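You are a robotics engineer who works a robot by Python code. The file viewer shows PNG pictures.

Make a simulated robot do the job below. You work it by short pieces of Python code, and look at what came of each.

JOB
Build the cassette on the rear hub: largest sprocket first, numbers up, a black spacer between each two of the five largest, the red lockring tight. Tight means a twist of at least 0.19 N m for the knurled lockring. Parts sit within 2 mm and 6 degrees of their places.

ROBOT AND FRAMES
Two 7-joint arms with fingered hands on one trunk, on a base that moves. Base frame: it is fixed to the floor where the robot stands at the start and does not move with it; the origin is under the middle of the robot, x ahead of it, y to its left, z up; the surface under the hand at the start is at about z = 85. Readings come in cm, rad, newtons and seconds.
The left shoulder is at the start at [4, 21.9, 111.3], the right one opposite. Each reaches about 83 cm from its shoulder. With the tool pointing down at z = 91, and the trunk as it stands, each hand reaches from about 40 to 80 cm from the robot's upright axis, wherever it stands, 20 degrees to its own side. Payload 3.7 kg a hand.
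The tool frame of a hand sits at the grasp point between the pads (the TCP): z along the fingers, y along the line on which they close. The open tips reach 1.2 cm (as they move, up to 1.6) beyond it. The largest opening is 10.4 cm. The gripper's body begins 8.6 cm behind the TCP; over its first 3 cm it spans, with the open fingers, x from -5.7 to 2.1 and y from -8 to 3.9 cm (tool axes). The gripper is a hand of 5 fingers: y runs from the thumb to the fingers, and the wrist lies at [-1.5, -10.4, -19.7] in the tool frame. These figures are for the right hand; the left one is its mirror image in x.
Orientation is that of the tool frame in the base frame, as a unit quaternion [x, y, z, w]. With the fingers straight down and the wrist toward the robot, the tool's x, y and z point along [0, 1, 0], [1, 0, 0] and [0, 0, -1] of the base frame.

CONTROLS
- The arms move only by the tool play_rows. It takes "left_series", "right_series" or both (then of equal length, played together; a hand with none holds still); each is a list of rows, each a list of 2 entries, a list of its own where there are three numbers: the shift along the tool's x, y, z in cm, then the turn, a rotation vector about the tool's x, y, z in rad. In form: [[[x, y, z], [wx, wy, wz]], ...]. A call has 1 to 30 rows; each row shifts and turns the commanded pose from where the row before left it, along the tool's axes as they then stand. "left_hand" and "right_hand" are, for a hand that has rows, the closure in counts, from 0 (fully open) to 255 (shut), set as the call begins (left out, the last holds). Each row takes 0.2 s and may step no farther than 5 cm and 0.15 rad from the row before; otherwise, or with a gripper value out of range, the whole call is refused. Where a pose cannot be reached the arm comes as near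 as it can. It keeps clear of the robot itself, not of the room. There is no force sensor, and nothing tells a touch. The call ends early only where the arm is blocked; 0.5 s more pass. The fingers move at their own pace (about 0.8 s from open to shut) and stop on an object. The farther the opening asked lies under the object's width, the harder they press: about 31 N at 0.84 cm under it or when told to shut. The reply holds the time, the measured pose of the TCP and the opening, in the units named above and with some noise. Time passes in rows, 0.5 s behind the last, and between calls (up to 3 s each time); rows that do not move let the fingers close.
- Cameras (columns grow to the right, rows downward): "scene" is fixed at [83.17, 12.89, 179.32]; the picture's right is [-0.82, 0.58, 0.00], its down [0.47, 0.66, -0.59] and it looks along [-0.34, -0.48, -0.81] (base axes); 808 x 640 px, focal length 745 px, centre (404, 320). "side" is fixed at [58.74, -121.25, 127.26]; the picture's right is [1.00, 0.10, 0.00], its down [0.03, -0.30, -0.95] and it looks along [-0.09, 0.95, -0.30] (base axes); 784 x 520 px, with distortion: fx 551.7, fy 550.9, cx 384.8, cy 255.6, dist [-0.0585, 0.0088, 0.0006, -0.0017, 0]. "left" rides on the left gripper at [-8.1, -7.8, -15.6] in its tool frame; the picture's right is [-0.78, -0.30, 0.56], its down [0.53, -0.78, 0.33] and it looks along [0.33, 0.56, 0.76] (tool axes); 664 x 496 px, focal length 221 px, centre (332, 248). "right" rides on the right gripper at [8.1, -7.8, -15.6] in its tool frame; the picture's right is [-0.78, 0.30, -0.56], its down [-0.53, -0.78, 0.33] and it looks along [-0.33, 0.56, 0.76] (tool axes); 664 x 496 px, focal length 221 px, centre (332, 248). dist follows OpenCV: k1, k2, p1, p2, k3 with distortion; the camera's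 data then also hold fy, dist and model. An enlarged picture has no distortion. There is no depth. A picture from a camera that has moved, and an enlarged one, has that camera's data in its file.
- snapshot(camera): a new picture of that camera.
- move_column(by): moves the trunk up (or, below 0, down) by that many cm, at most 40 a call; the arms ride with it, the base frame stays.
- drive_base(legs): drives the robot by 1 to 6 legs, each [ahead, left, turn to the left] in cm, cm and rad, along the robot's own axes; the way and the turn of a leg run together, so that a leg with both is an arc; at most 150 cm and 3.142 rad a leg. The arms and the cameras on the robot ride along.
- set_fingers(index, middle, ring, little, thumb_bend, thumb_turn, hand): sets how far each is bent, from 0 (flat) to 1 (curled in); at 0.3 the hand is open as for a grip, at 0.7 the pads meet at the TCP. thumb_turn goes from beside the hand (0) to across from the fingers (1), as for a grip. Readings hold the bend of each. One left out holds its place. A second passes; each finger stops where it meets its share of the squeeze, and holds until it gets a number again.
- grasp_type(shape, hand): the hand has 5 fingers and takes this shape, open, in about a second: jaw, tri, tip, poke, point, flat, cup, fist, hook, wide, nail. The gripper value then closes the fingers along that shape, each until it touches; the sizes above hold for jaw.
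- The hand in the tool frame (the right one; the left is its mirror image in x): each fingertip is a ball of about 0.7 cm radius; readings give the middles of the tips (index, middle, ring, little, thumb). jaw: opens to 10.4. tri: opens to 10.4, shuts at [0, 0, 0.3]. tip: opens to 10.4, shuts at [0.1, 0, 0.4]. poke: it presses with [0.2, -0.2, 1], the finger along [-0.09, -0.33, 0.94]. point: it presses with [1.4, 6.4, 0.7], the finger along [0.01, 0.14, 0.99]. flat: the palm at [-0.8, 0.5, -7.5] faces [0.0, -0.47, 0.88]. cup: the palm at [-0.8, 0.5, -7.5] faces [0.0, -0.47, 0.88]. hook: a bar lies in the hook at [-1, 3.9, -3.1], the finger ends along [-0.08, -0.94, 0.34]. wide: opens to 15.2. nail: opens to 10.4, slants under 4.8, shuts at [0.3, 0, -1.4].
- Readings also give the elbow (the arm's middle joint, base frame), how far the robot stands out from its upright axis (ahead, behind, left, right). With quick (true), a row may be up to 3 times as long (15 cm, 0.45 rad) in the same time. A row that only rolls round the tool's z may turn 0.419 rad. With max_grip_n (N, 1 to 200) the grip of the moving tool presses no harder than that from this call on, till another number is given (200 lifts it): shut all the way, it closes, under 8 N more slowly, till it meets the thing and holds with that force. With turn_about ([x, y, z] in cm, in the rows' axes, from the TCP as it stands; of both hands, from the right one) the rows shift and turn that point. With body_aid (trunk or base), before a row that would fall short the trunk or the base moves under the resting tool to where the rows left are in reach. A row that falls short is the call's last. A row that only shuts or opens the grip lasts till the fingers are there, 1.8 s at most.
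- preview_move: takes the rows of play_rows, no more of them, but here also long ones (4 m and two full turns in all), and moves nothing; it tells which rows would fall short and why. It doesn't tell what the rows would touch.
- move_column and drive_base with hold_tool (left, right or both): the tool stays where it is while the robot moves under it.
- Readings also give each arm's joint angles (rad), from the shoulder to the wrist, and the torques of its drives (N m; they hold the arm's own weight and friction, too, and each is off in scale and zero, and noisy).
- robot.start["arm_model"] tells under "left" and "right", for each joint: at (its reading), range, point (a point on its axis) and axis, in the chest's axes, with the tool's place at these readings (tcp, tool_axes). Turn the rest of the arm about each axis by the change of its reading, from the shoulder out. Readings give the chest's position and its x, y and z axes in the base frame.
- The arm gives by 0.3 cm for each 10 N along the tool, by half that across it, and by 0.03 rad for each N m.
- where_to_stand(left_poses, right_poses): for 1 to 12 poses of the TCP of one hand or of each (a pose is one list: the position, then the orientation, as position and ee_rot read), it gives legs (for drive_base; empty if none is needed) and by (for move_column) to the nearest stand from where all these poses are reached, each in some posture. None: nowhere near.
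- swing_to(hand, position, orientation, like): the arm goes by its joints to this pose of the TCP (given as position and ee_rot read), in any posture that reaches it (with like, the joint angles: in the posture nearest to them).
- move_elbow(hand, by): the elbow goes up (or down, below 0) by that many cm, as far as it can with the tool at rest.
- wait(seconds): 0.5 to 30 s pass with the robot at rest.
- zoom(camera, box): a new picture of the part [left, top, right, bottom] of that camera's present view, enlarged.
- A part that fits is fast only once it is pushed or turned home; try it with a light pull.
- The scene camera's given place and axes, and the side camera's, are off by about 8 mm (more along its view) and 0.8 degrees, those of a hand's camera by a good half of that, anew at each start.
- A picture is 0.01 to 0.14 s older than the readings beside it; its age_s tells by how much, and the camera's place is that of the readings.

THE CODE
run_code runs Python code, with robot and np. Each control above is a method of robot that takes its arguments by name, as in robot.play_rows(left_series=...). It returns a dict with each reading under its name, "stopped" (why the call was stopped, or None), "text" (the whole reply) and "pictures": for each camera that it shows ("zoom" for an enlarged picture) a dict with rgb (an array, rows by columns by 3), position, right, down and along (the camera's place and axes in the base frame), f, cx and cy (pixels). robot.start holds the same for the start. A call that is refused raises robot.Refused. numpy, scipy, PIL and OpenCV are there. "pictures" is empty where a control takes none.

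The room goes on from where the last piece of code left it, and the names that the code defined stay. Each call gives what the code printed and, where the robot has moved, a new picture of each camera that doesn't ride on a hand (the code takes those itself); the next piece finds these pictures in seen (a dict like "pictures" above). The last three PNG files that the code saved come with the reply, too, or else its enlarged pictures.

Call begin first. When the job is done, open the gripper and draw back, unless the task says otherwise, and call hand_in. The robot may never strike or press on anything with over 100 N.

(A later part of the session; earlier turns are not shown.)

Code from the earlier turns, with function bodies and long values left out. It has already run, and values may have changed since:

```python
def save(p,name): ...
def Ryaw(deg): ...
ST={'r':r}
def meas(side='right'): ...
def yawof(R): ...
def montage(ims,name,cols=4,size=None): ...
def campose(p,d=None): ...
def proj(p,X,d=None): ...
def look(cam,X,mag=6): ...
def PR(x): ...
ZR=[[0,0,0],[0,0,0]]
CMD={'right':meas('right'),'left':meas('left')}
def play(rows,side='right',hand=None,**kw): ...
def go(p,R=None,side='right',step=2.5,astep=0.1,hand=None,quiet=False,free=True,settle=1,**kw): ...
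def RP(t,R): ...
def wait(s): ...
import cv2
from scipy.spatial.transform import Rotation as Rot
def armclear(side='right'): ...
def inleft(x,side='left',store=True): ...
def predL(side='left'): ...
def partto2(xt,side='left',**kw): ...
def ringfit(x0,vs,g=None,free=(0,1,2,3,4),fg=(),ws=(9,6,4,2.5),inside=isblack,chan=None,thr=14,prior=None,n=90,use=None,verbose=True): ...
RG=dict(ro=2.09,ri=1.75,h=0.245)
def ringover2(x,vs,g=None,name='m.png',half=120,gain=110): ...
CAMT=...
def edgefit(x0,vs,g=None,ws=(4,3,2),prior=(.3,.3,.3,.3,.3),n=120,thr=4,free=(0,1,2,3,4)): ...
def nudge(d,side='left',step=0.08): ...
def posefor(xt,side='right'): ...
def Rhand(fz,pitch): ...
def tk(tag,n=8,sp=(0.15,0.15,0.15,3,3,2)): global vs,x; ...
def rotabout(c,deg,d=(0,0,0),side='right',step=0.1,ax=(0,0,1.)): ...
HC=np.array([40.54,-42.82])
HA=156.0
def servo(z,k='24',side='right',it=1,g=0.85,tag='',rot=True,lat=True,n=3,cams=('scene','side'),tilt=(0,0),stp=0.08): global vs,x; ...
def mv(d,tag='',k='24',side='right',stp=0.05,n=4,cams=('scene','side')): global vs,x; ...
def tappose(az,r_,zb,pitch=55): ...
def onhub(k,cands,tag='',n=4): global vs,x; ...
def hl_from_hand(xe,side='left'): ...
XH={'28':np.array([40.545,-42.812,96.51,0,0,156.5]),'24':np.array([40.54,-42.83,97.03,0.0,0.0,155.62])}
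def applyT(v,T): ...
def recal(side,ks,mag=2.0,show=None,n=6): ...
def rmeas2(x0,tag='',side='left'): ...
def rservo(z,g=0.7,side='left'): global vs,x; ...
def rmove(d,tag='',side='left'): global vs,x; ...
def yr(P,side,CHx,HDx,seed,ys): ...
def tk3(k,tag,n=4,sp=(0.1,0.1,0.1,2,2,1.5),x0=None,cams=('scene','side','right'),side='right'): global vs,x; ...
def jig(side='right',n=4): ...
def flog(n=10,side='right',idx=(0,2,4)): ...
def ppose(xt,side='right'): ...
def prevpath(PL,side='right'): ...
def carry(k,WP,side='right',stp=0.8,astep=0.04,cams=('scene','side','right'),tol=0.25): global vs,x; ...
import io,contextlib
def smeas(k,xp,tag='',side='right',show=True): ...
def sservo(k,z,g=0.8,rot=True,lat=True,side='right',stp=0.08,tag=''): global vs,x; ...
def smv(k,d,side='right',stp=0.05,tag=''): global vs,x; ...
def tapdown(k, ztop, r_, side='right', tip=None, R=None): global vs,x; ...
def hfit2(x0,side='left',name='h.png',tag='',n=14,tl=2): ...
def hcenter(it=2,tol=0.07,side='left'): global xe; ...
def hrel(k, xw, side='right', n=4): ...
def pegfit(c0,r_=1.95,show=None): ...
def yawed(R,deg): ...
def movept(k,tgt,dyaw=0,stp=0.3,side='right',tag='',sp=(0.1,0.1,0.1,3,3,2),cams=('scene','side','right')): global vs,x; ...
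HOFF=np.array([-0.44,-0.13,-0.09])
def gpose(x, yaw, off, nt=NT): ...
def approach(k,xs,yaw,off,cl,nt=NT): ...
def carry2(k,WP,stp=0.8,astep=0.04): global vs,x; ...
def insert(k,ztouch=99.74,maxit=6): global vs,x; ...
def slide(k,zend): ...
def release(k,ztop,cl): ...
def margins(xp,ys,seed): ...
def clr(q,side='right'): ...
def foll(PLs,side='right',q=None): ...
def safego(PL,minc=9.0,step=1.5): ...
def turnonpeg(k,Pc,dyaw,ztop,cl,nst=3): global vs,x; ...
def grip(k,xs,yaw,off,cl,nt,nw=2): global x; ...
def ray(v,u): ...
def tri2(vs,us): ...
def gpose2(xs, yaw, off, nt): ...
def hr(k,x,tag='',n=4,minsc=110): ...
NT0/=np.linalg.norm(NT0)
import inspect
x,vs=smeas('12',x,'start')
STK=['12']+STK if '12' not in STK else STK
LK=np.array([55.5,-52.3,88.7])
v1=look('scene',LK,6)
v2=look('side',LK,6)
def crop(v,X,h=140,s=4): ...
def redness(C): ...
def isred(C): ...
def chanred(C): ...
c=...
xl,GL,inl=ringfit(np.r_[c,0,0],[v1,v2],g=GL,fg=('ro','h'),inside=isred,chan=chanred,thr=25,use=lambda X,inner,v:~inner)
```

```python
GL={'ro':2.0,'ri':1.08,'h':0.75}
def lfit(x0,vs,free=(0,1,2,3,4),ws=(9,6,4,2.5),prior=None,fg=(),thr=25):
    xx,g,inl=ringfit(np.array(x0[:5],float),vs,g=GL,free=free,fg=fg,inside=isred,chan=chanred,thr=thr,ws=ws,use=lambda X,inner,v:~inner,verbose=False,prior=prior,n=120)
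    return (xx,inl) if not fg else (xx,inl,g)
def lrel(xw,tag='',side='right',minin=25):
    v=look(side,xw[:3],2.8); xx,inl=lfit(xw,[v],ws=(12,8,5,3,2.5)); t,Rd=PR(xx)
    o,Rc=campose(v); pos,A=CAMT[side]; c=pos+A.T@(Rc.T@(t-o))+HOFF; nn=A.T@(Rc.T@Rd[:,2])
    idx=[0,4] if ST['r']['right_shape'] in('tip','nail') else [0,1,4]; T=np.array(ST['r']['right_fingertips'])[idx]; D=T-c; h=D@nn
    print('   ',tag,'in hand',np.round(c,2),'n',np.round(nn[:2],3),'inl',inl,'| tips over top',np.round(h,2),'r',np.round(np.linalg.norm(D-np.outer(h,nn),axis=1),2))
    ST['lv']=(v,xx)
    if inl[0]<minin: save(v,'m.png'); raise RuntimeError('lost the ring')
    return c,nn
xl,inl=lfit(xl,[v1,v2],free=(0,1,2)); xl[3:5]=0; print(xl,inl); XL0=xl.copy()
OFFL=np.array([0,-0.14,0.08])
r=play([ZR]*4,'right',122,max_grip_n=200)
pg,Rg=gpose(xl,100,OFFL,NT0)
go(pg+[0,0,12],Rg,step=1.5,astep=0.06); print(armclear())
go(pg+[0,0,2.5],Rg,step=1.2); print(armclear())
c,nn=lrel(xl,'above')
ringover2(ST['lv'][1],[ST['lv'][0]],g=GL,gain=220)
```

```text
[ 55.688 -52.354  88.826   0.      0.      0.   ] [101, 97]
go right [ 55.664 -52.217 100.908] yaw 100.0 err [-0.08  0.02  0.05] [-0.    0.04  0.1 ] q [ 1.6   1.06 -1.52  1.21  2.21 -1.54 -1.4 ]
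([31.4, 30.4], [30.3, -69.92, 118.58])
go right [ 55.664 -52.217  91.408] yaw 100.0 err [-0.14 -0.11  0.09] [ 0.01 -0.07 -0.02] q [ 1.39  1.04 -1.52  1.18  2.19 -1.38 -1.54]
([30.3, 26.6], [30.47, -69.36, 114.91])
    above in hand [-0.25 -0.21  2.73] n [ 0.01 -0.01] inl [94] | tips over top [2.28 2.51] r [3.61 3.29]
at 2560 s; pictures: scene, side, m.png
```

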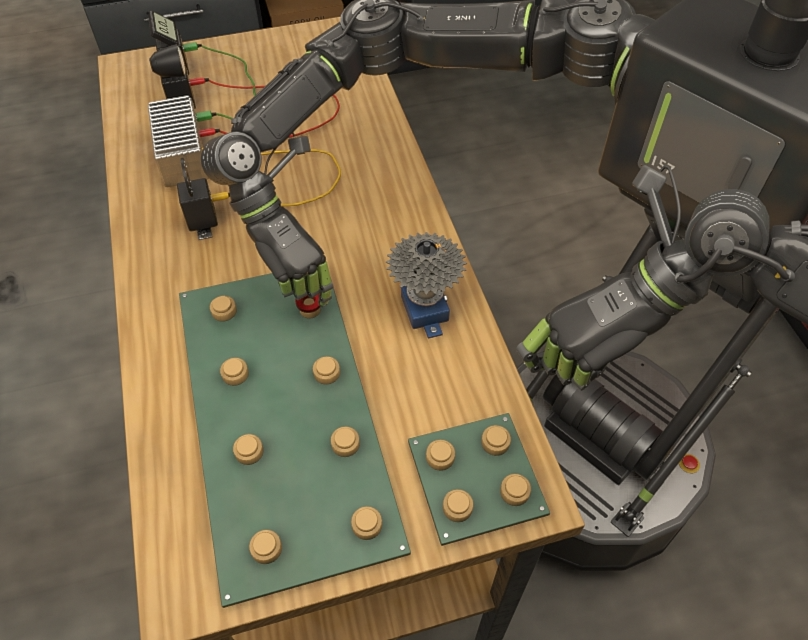

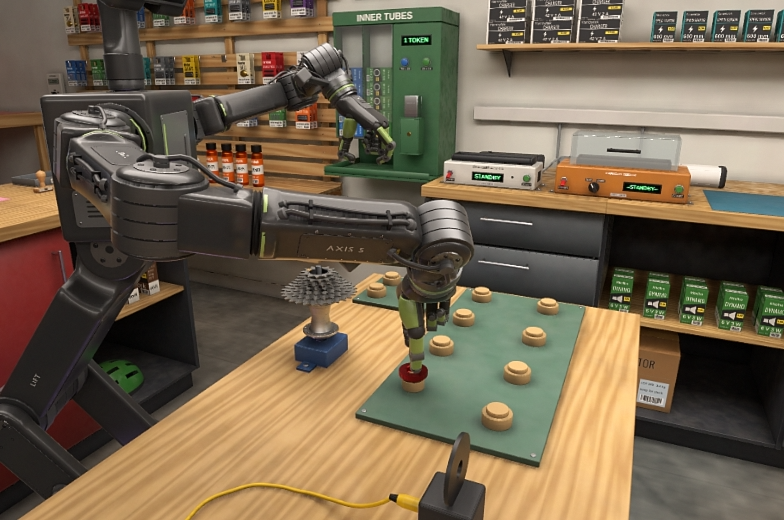

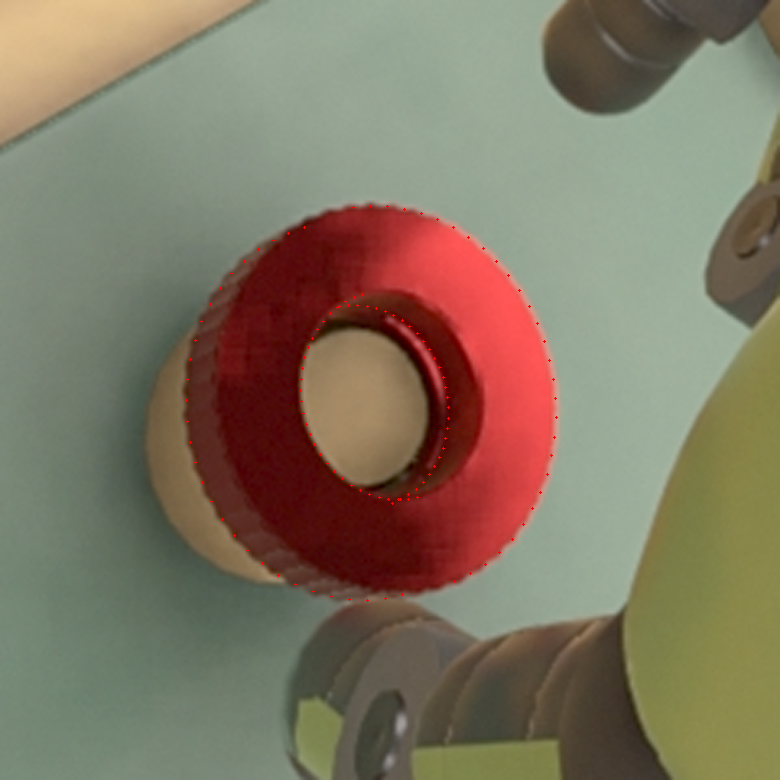

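```python
d=Rg@np.array([-0.19,-0.10,0]); d[2]=0
go(pg+d,Rg,step=0.3,free=False,settle=2,quiet=True); c,nn=lrel(xl,'down')
print(np.round(meas('right')[0]-CMD['right'][0],2), np.array(ST['r']['right_fingertips'])[[0,4]])
montage([look('scene',xl[:3],6)['rgb'],look('side',xl[:3],6)['rgb'],look('right',xl[:3],2.8)['rgb']],'m.png',cols=3,size=660)
```

```text
down in hand [ 0.09 -0.14  0.23] n [0.002 0.013] inl [96] | tips over top [-0.15 -0.07] r [3.52 3.38]
[ 0.1  -0.01 -0.03] [[ 0.02  3.37  0.42]
 [-0.01 -3.52  0.25]]
at 2563 s; pictures: scene, side, m.png
```

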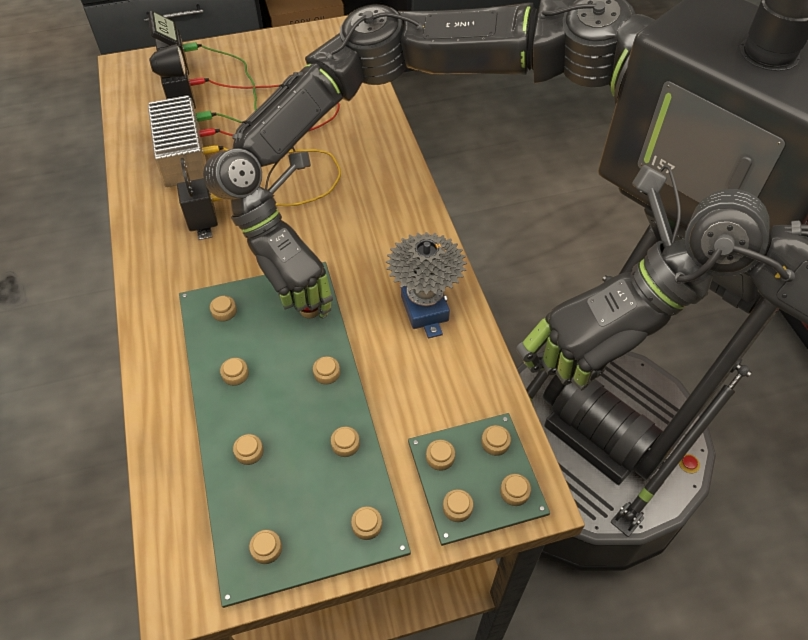

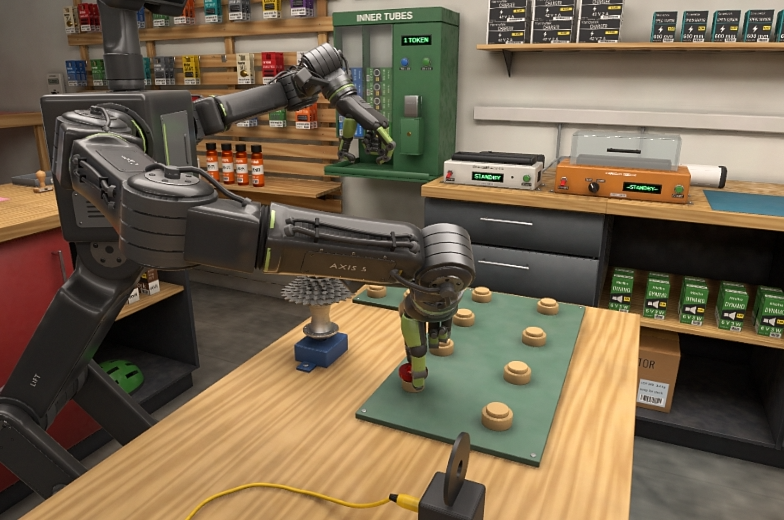

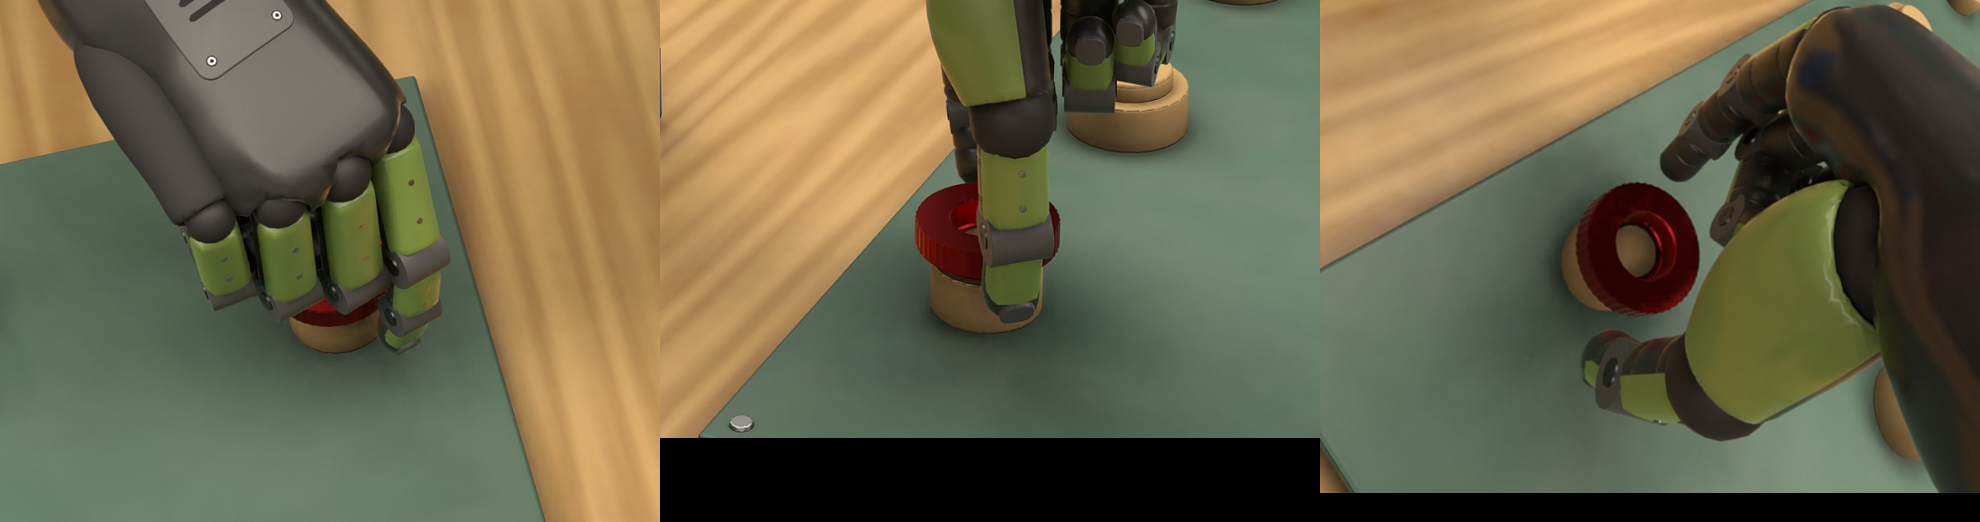

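```python
nudge(Rg@np.array([0.08,0,0.12]),'right'); c,nn=lrel(xl,'fix')
r=play([ZR]*8,'right',255,max_grip_n=5); c0,n0=lrel(xl,'closed')
nudge([0,0,0.3],'right',step=0.08); xw=xl.copy(); xw[2]+=0.3
c,nn=lrel(xw,'lift .3'); wait(2); c,nn=lrel(xw,'after 2 s')
montage([look('scene',xl[:3],6)['rgb'],look('side',xl[:3],6)['rgb'],look('right',xl[:3],2.8)['rgb']],'m.png',cols=3,size=660)
```

```text
fix in hand [-0.02 -0.07  0.09] n [-0.004  0.016] inl [107] | tips over top [-0.27 -0.21] r [3.45 3.44]
    closed in hand [ 0.02 -0.25  0.04] n [-0.009  0.012] inl [74] | tips over top [-0.31 -0.3 ] r [2.85 2.48]
    lift .3 in hand [-0.04 -0.2   0.19] n [0.024 0.005] inl [78] | tips over top [-0.22 -0.13] r [2.64 2.53]
    after 2 s in hand [-0.02 -0.26  0.03] n [ 0.009 -0.005] inl [76] | tips over top [-0.36 -0.24] r [2.65 2.46]
at 2570 s; pictures: scene, side, m.png
```

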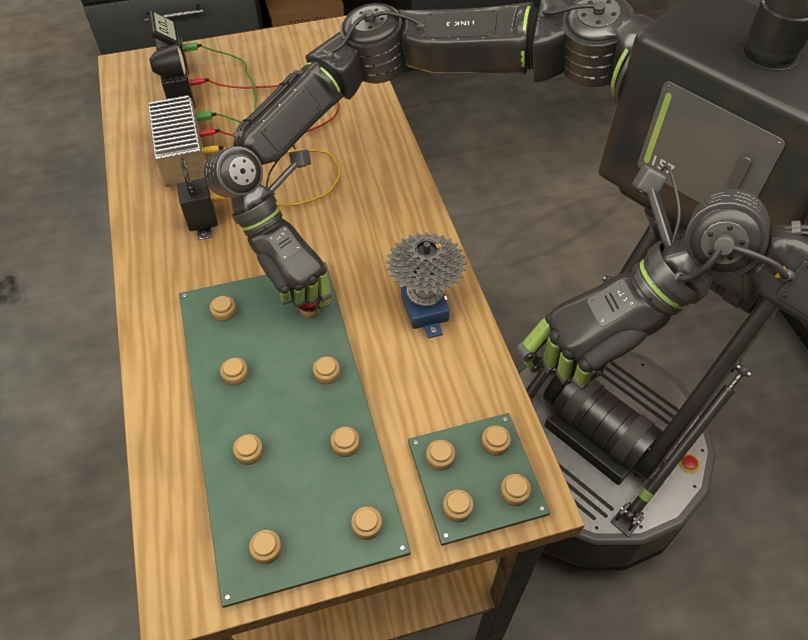

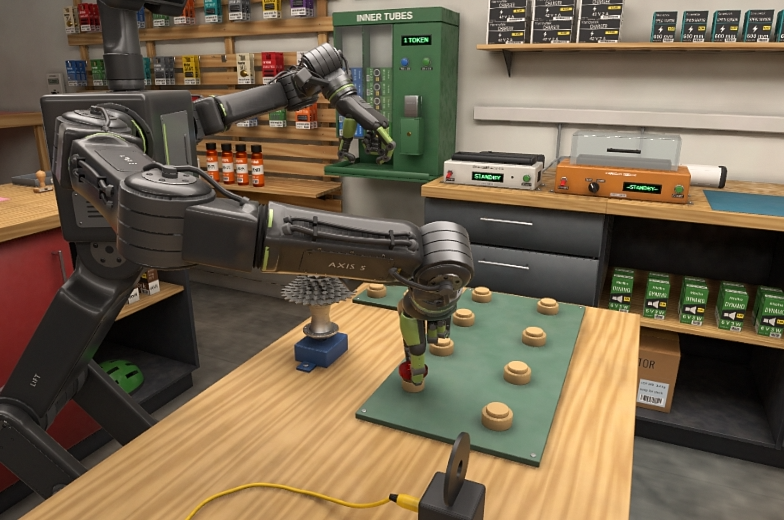

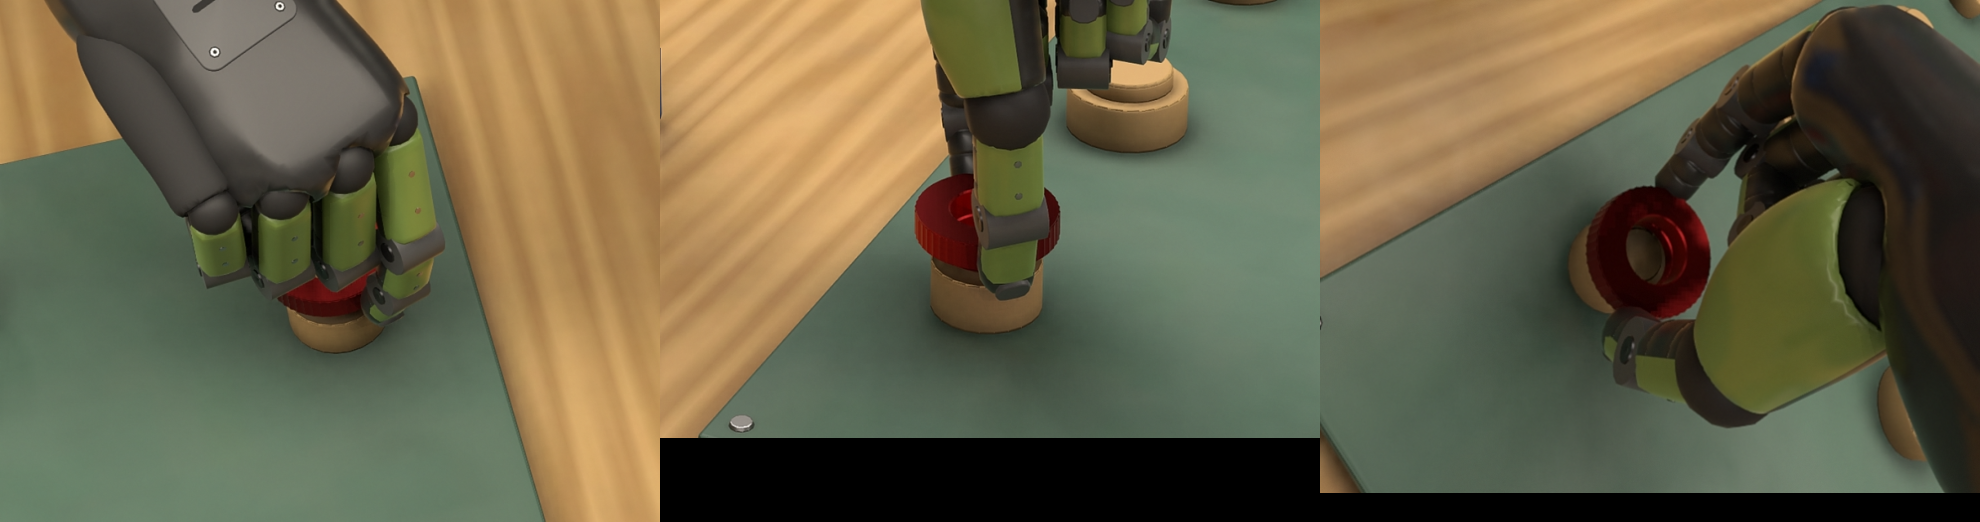

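```python
def lmeas(xp,tag='',hand=True,T=None,show=True,free=(0,1,2,3,4)):
    vsd=look('side',xp[:3],6); vsc=look('scene',xp[:3],6); V=[vsc,vsd]
    if hand:
        vh=look('right',xp[:3],2.8)
        V.append(applyT(vh,T) if T is not None else vh)
    xf,i1=lfit(xp,V[:2],free=free)
    xa,i2=lfit(xp,V,free=free) if hand else (xf,i1)
    f=lambda xx:'off %s z %.3f tilt %s'%(np.round(xx[:2]-HC,3),xx[2],np.round(xx[3:5],1))
    if show: print(tag,'| fixed',f(xf),i1,('| all '+f(xa)+str(i2)) if hand else '')
    return xa,V
c0,n0=lrel(xw,'ref')
def chk(xw,tag):
    c,nn=lrel(xw,tag); assert np.linalg.norm(c-c0)<0.35 and np.linalg.norm(nn-n0)<0.1
nudge([0,0,0.6],'right',step=0.12); xw[2]+=0.6; chk(xw,'0.9')
nudge([0,0,1.6],'right',step=0.3); xw[2]+=1.6; chk(xw,'2.5')
x,vs=lmeas(xw,'lifted'); x[5]=0
inleft(x,'right')
for w in [[54,-51,95],[52,-49,103.6],[46,-46,103.6],[*HC,103.6],[*HC,102.6]]:
    partto2([*w,0,0,0],side='right',step=0.8,astep=0.04,quiet=True); chk(predL('right'),str(np.round(w,1)))
print(armclear())
with contextlib.redirect_stdout(io.StringIO()): T=recal('right',STK,n=3)
x,vs=lmeas(predL('right'),'over hub',T=T)
ringover2(x,vs,g=GL,gain=220)
```

```text
ref in hand [-0.02 -0.26  0.02] n [ 0.006 -0.006] inl [75] | tips over top [-0.37 -0.24] r [2.65 2.46]
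    0.9 in hand [-0.01 -0.25  0.09] n [ 0.011 -0.017] inl [77] | tips over top [-0.37 -0.14] r [2.64 2.45]
    2.5 in hand [ 0.05 -0.23  0.09] n [ 0.005 -0.009] inl [80] | tips over top [-0.36 -0.18] r [2.62 2.47]
lifted | fixed off [15.12  -9.727] z 91.318 tilt [ 1.2 -0.2] [26, 74] | all off [15.119 -9.727] z 91.318 tilt [ 1.2 -0.2][26, 73, 7]
      in right [ 0.17 -0.23 -0.03] n [ 0.007 -0.005 -1.   ] zero dir -90.4 [[0.02, 2.4, 0.42], [-0.9, -0.27, -5.68], [0.1, -2.7, 0.29]]
    [ 54 -51  95] in hand [ 0.06 -0.24  0.05] n [-0.001 -0.011] inl [81] | tips over top [-0.39 -0.25] r [2.63 2.52]
    [ 52.  -49.  103.6] in hand [ 0.01 -0.18  0.18] n [ 0.022 -0.025] inl [75] | tips over top [-0.26 -0.09] r [2.68 2.57]
    [ 46.  -46.  103.6] in hand [-0.02 -0.17  0.22] n [ 0.021 -0.016] inl [75] | tips over top [-0.19 -0.07] r [2.67 2.58]
    [ 40.5 -42.8 103.6] in hand [-0.01 -0.19  0.25] n [ 0.038 -0.039] inl [69] | tips over top [-0.23  0.02] r [2.69 2.56]
    [ 40.5 -42.8 102.6] in hand [ 0.01 -0.18  0.26] n [ 0.072 -0.032] inl [53] | tips over top [-0.2   0.01] r [2.68 2.57]
([34.7, 24.2], [24.66, -74.17, 118.6])
over hub | fixed off [-0.042  0.263] z 102.583 tilt [0.5 0.2] [22, 69] | all off [-0.043  0.238] z 102.579 tilt [0.  0.6][20, 57, 62]
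at 2584 s; pictures: scene, side, m.png
```

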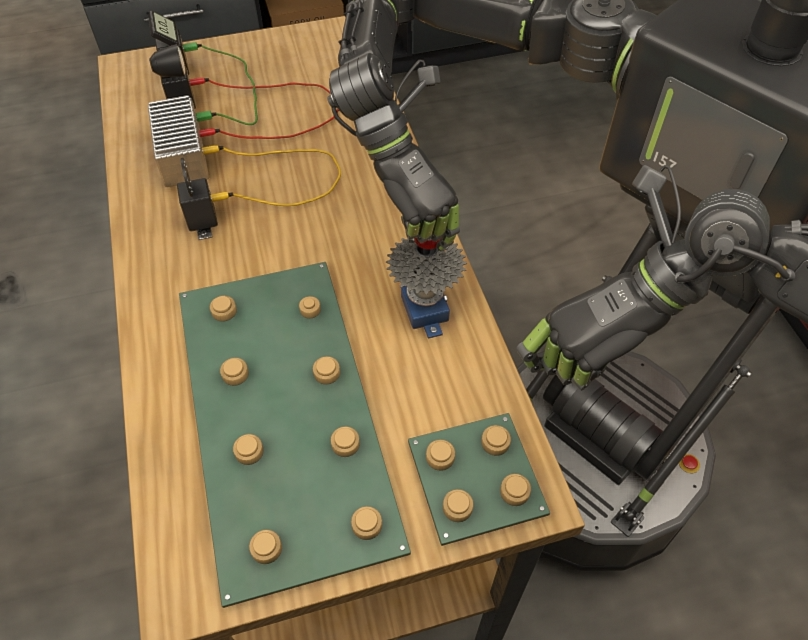

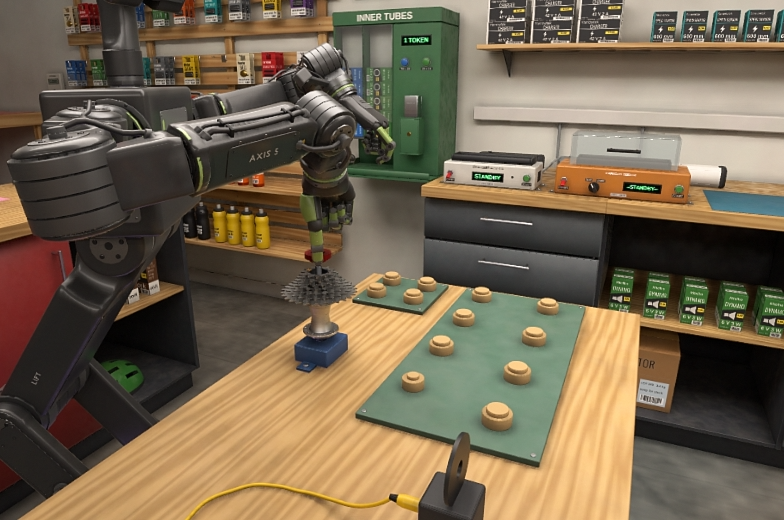

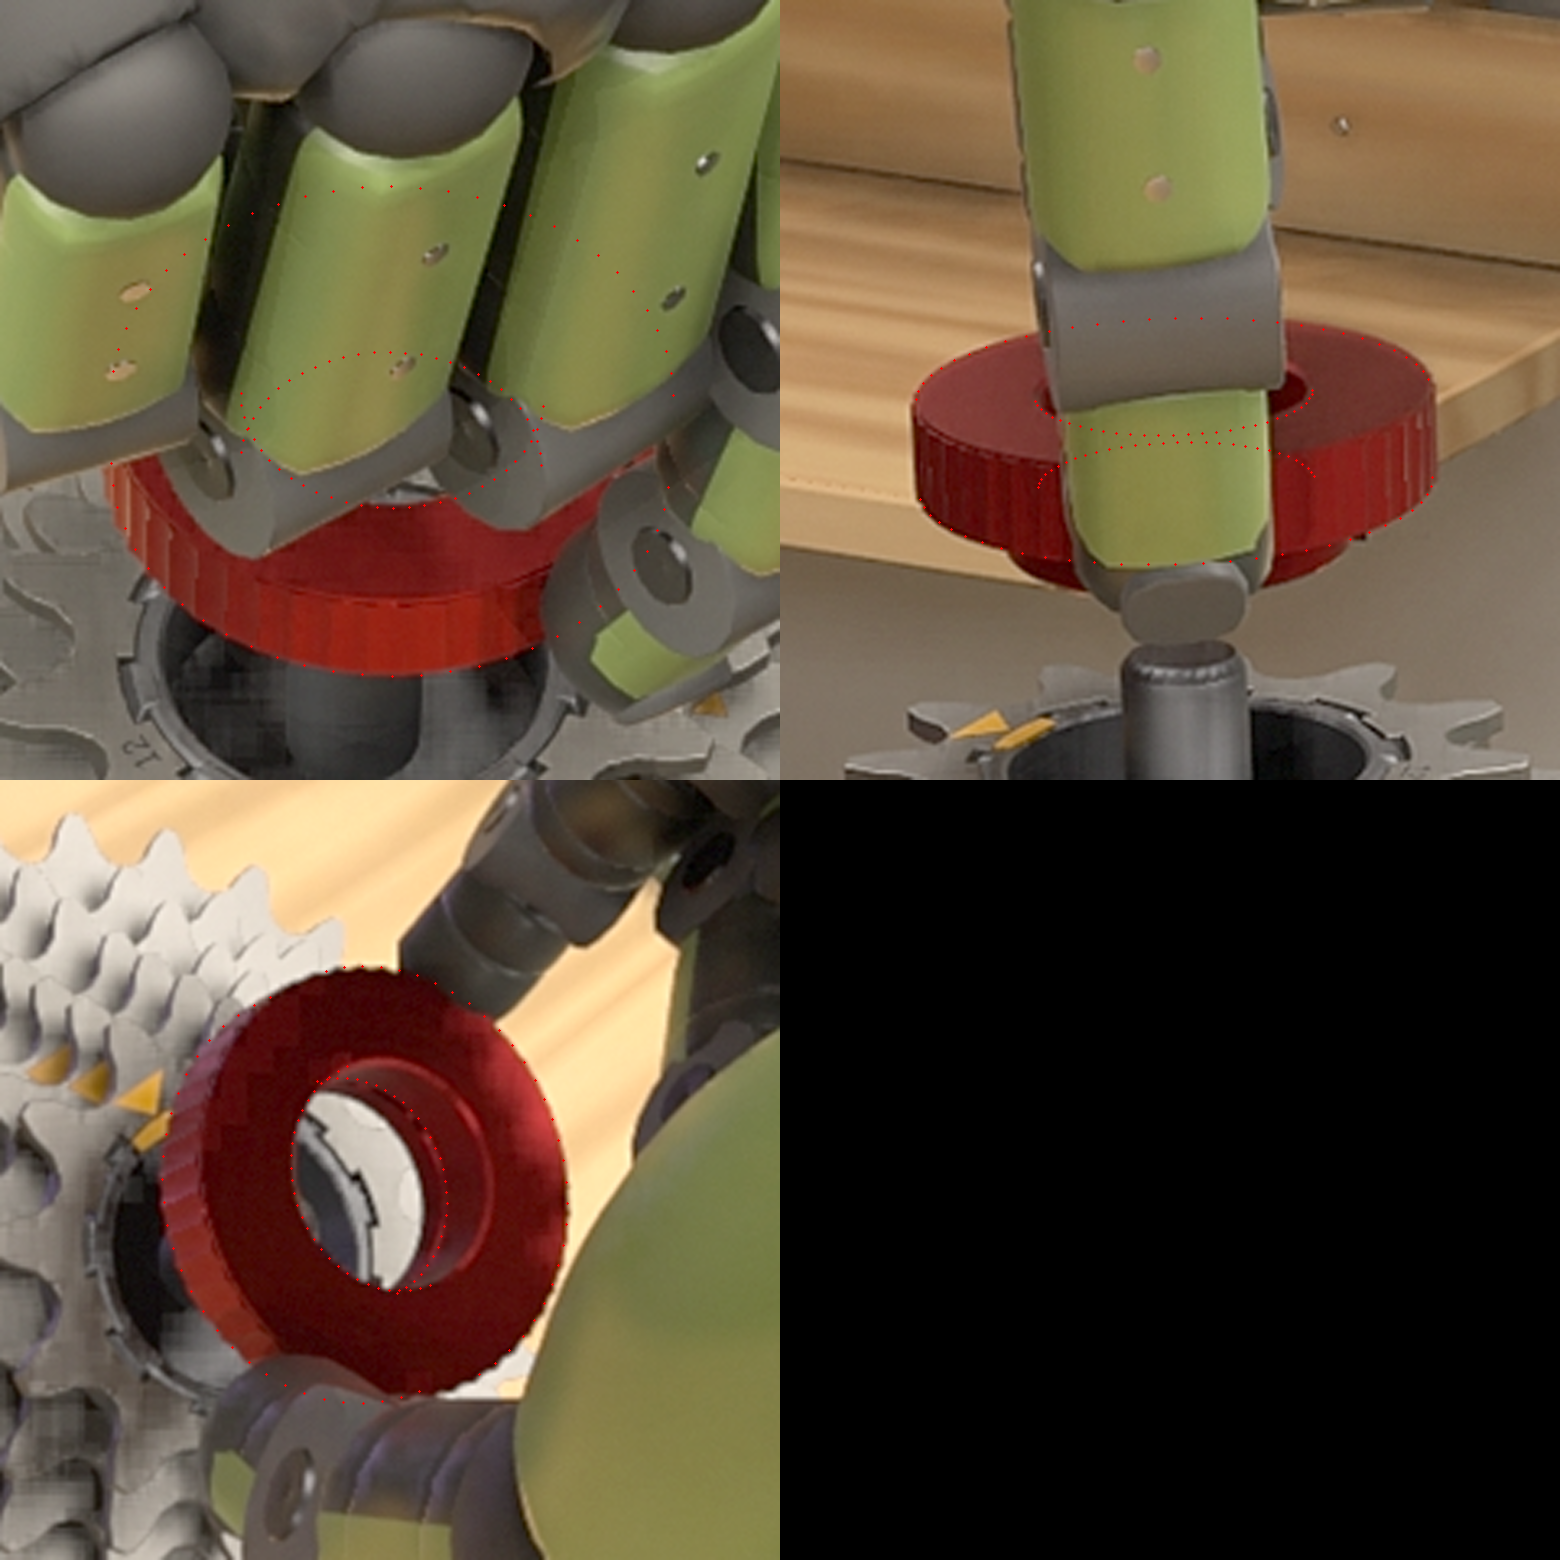

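```python
def lm(xp,tag=''):
    with contextlib.redirect_stdout(io.StringIO()): T=recal('right',STK,n=3)
    return lmeas(xp,tag,T=T)
def lservo(z,g=0.8,rot=False,stp=0.1,dyaw=0):
    global x,vs
    t,Rd=PR(np.r_[x[:5],0]); tt=np.r_[HC,z]; rv=np.cross(Rd[:,2],[0,0,1.])*(g if rot else 0)
    d=tt-t; d[:2]*=g; Q=Rot.from_euler('z',dyaw,degrees=True).as_matrix()@Rot.from_rotvec(rv).as_matrix(); p,R=CMD['right']
    go(t+d+Q@(p-t),Q@R,step=stp,astep=0.03,quiet=True,free=False,settle=2)
    xp=RP(t+d,Q@Rd); xp[5]=0
    x,vs=lm(np.r_[t+d,x[3:5]*(1-g if rot else 1),0],'%.2f'%z)
lservo(101.9,g=0.9,stp=0.15); lservo(101.3); lservo(101.05,g=0.7)
ringover2(x,vs,g=GL,gain=220)
```

```text
101.90 | fixed off [ 0.024 -0.071] z 101.820 tilt [ 0.1 -0.1] [15, 71] | all off [ 0.017 -0.1  ] z 101.817 tilt [-0.3  0.3][14, 54, 51]
101.30 | fixed off [0.022 0.043] z 101.304 tilt [ 0.2 -0.2] [20, 71] | all off [0.019 0.009] z 101.303 tilt [-0.4  0.1][14, 56, 57]
101.05 | fixed off [0.03  0.061] z 101.044 tilt [0.3 0.3] [31, 68] | all off [0.025 0.02 ] z 101.032 tilt [-0.3  1.2][27, 47, 52]
at 2588 s; pictures: scene, side, m.png
```

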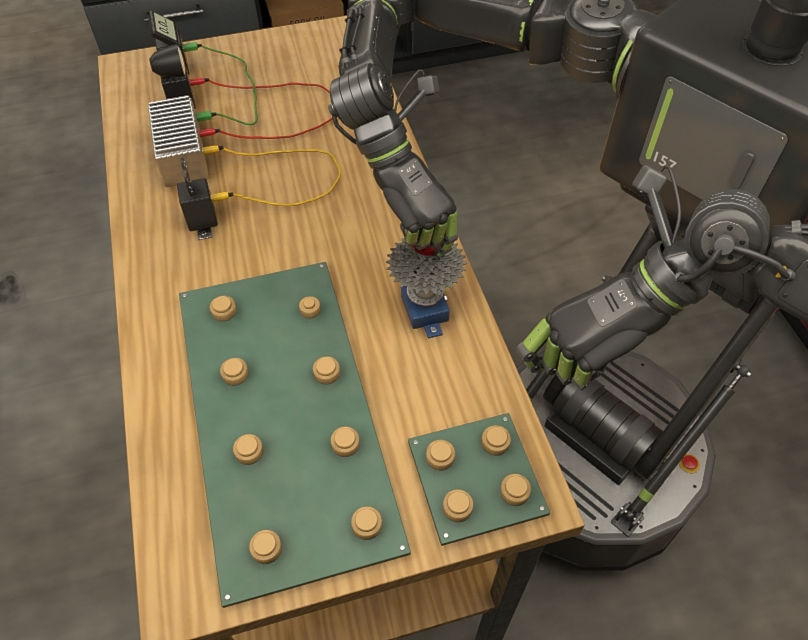

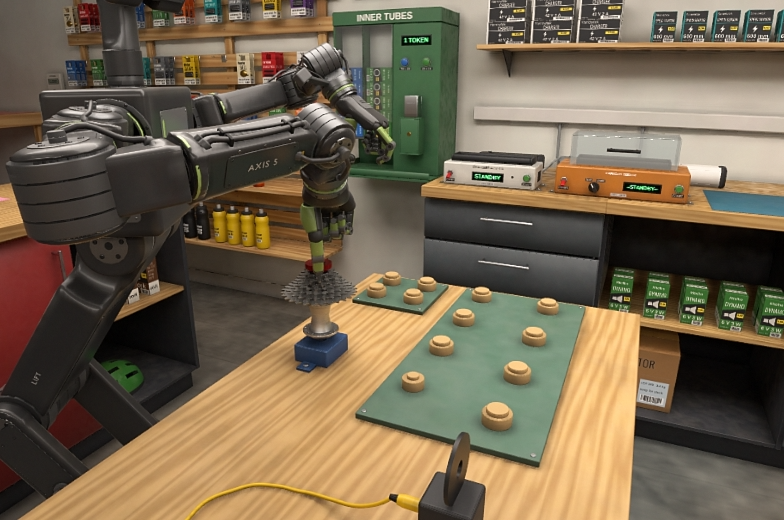

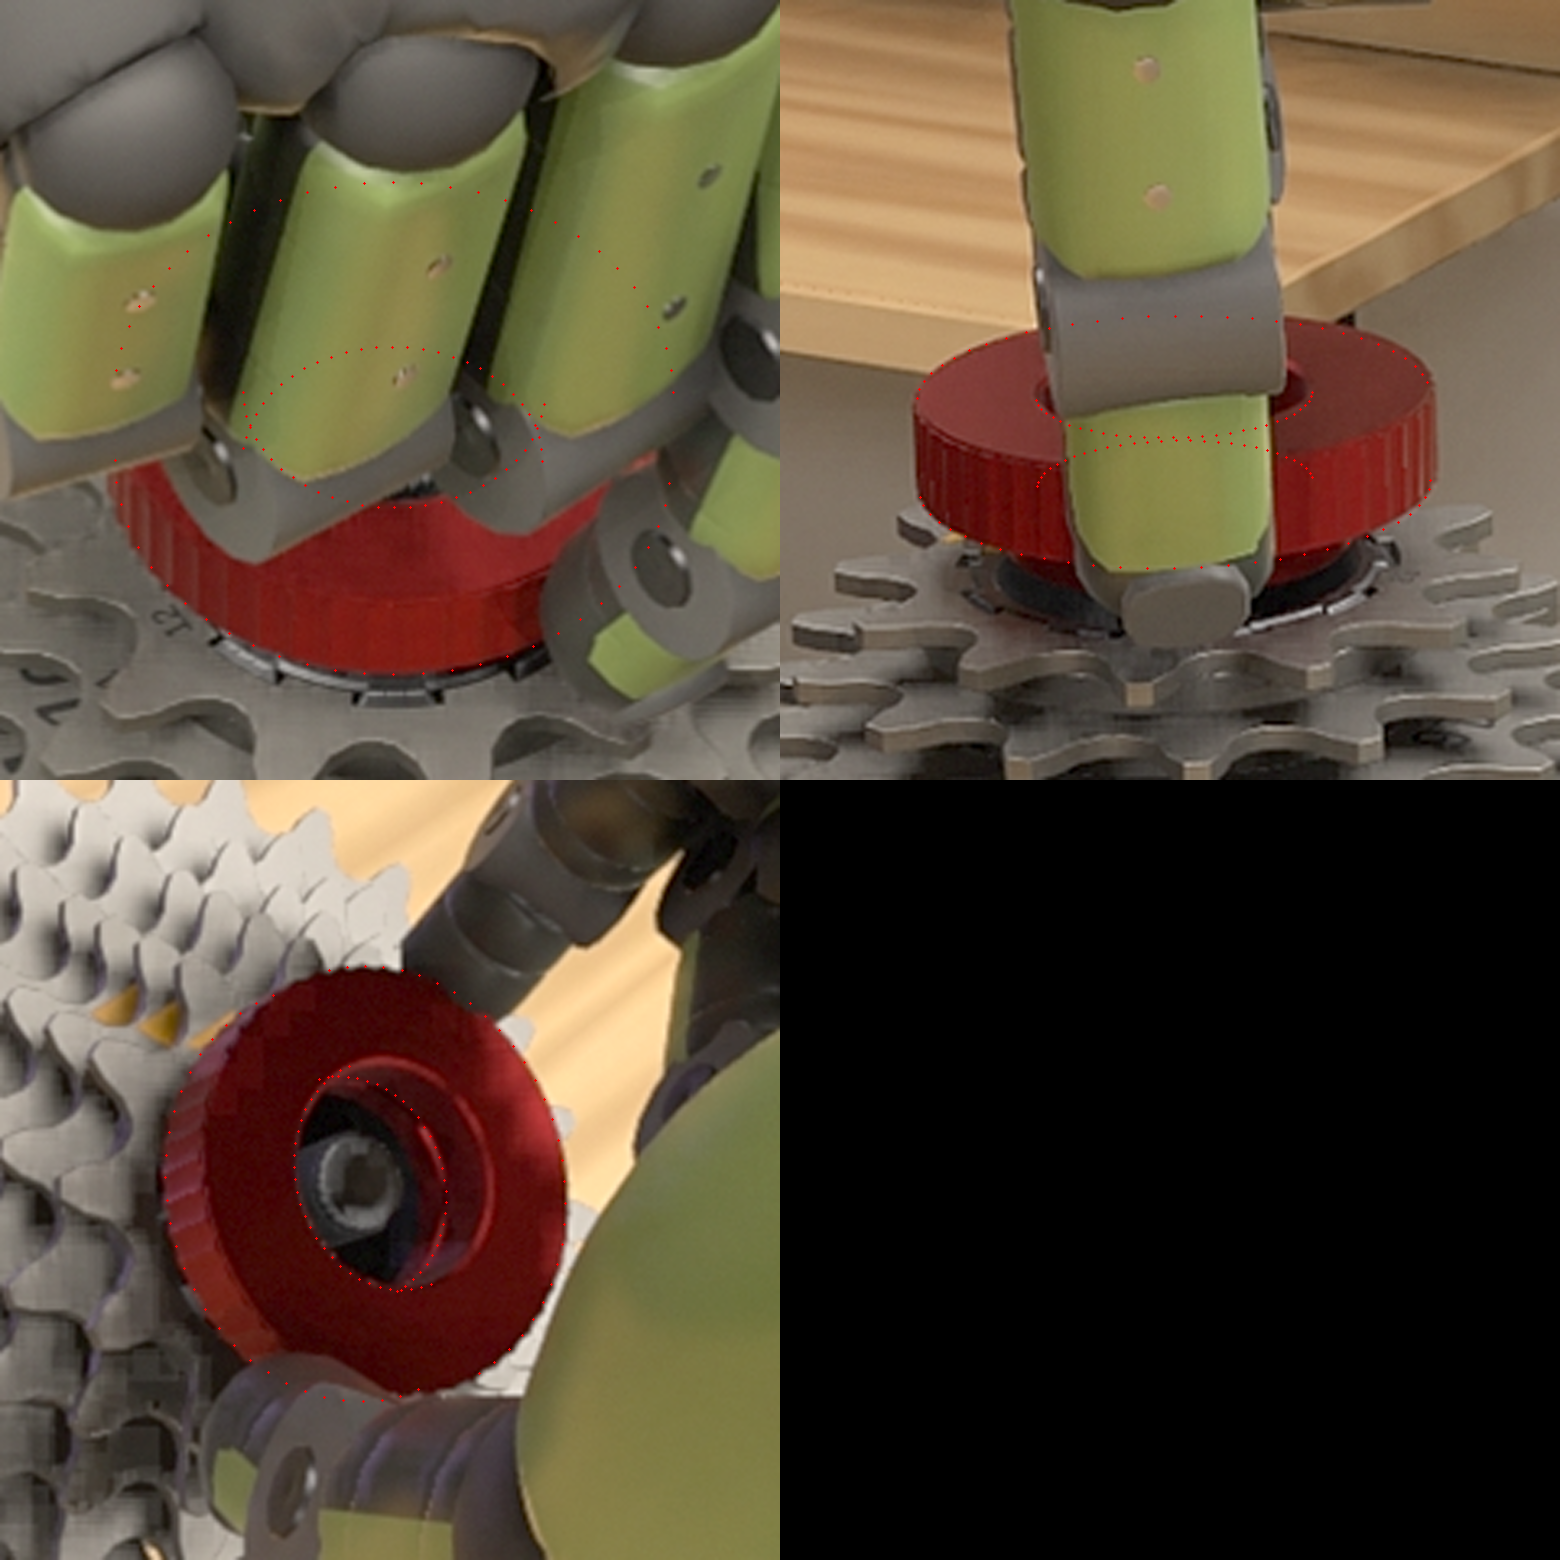

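```python
LOG=[]
def lstep(dz,g=0.4,dyaw=0,tag=''):
    global x,vs
    e=(HC-x[:2])*g; p,R=CMD['right']; Q=Rot.from_euler('z',dyaw,degrees=True).as_matrix(); t=x[:3].copy()
    go(t+np.r_[e,dz]+Q@(p-t),Q@R,step=0.05 if dyaw==0 else 0.2,astep=0.05,quiet=True,free=False,settle=2)
    xp=x.copy(); xp[:2]+=e*0.6; xp[2]+=dz*0.6; xp[3:5]*=0.5
    x,vs=lm(xp,'cmd z %.2f yaw %.0f'%(CMD['right'][0][2],yawof(CMD['right'][1])))
    LOG.append((CMD['right'][0][2],x[2],yawof(CMD['right'][1])))
gap0=x[2]-CMD['right'][0][2]; print('gap0',gap0)
for i in range(6):
    lstep(-0.1)
    lag=x[2]-CMD['right'][0][2]-gap0; print('   lag %.3f'%lag)
    if lag>0.12 or np.hypot(*x[3:5])>4 or x[2]<100.5: break
ringover2(x,vs,g=GL,gain=220)
```

```text
gap0 -0.11500606356442233
cmd z 101.05 yaw 100 | fixed off [-0.019  0.055] z 100.842 tilt [1.4 0.5] [23, 67] | all off [-0.018 -0.003] z 100.846 tilt [0.9 1.1][15, 52, 47]
   lag -0.087
cmd z 100.95 yaw 100 | fixed off [-0.025  0.055] z 100.840 tilt [1.5 0.4] [24, 72] | all off [-0.012 -0.027] z 100.852 tilt [1.3 0.9][19, 55, 57]
   lag 0.019
cmd z 100.85 yaw 100 | fixed off [-0.026  0.059] z 100.841 tilt [1.4 0.3] [23, 69] | all off [-0.02  -0.003] z 100.845 tilt [1.2 0.8][14, 53, 55]
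   lag 0.113
cmd z 100.75 yaw 100 | fixed off [-0.021  0.052] z 100.840 tilt [1.5 0.5] [19, 70] | all off [-0.012 -0.024] z 100.849 tilt [1.2 1. ][18, 56, 53]
   lag 0.217
at 2594 s; pictures: scene, side, m.png
```

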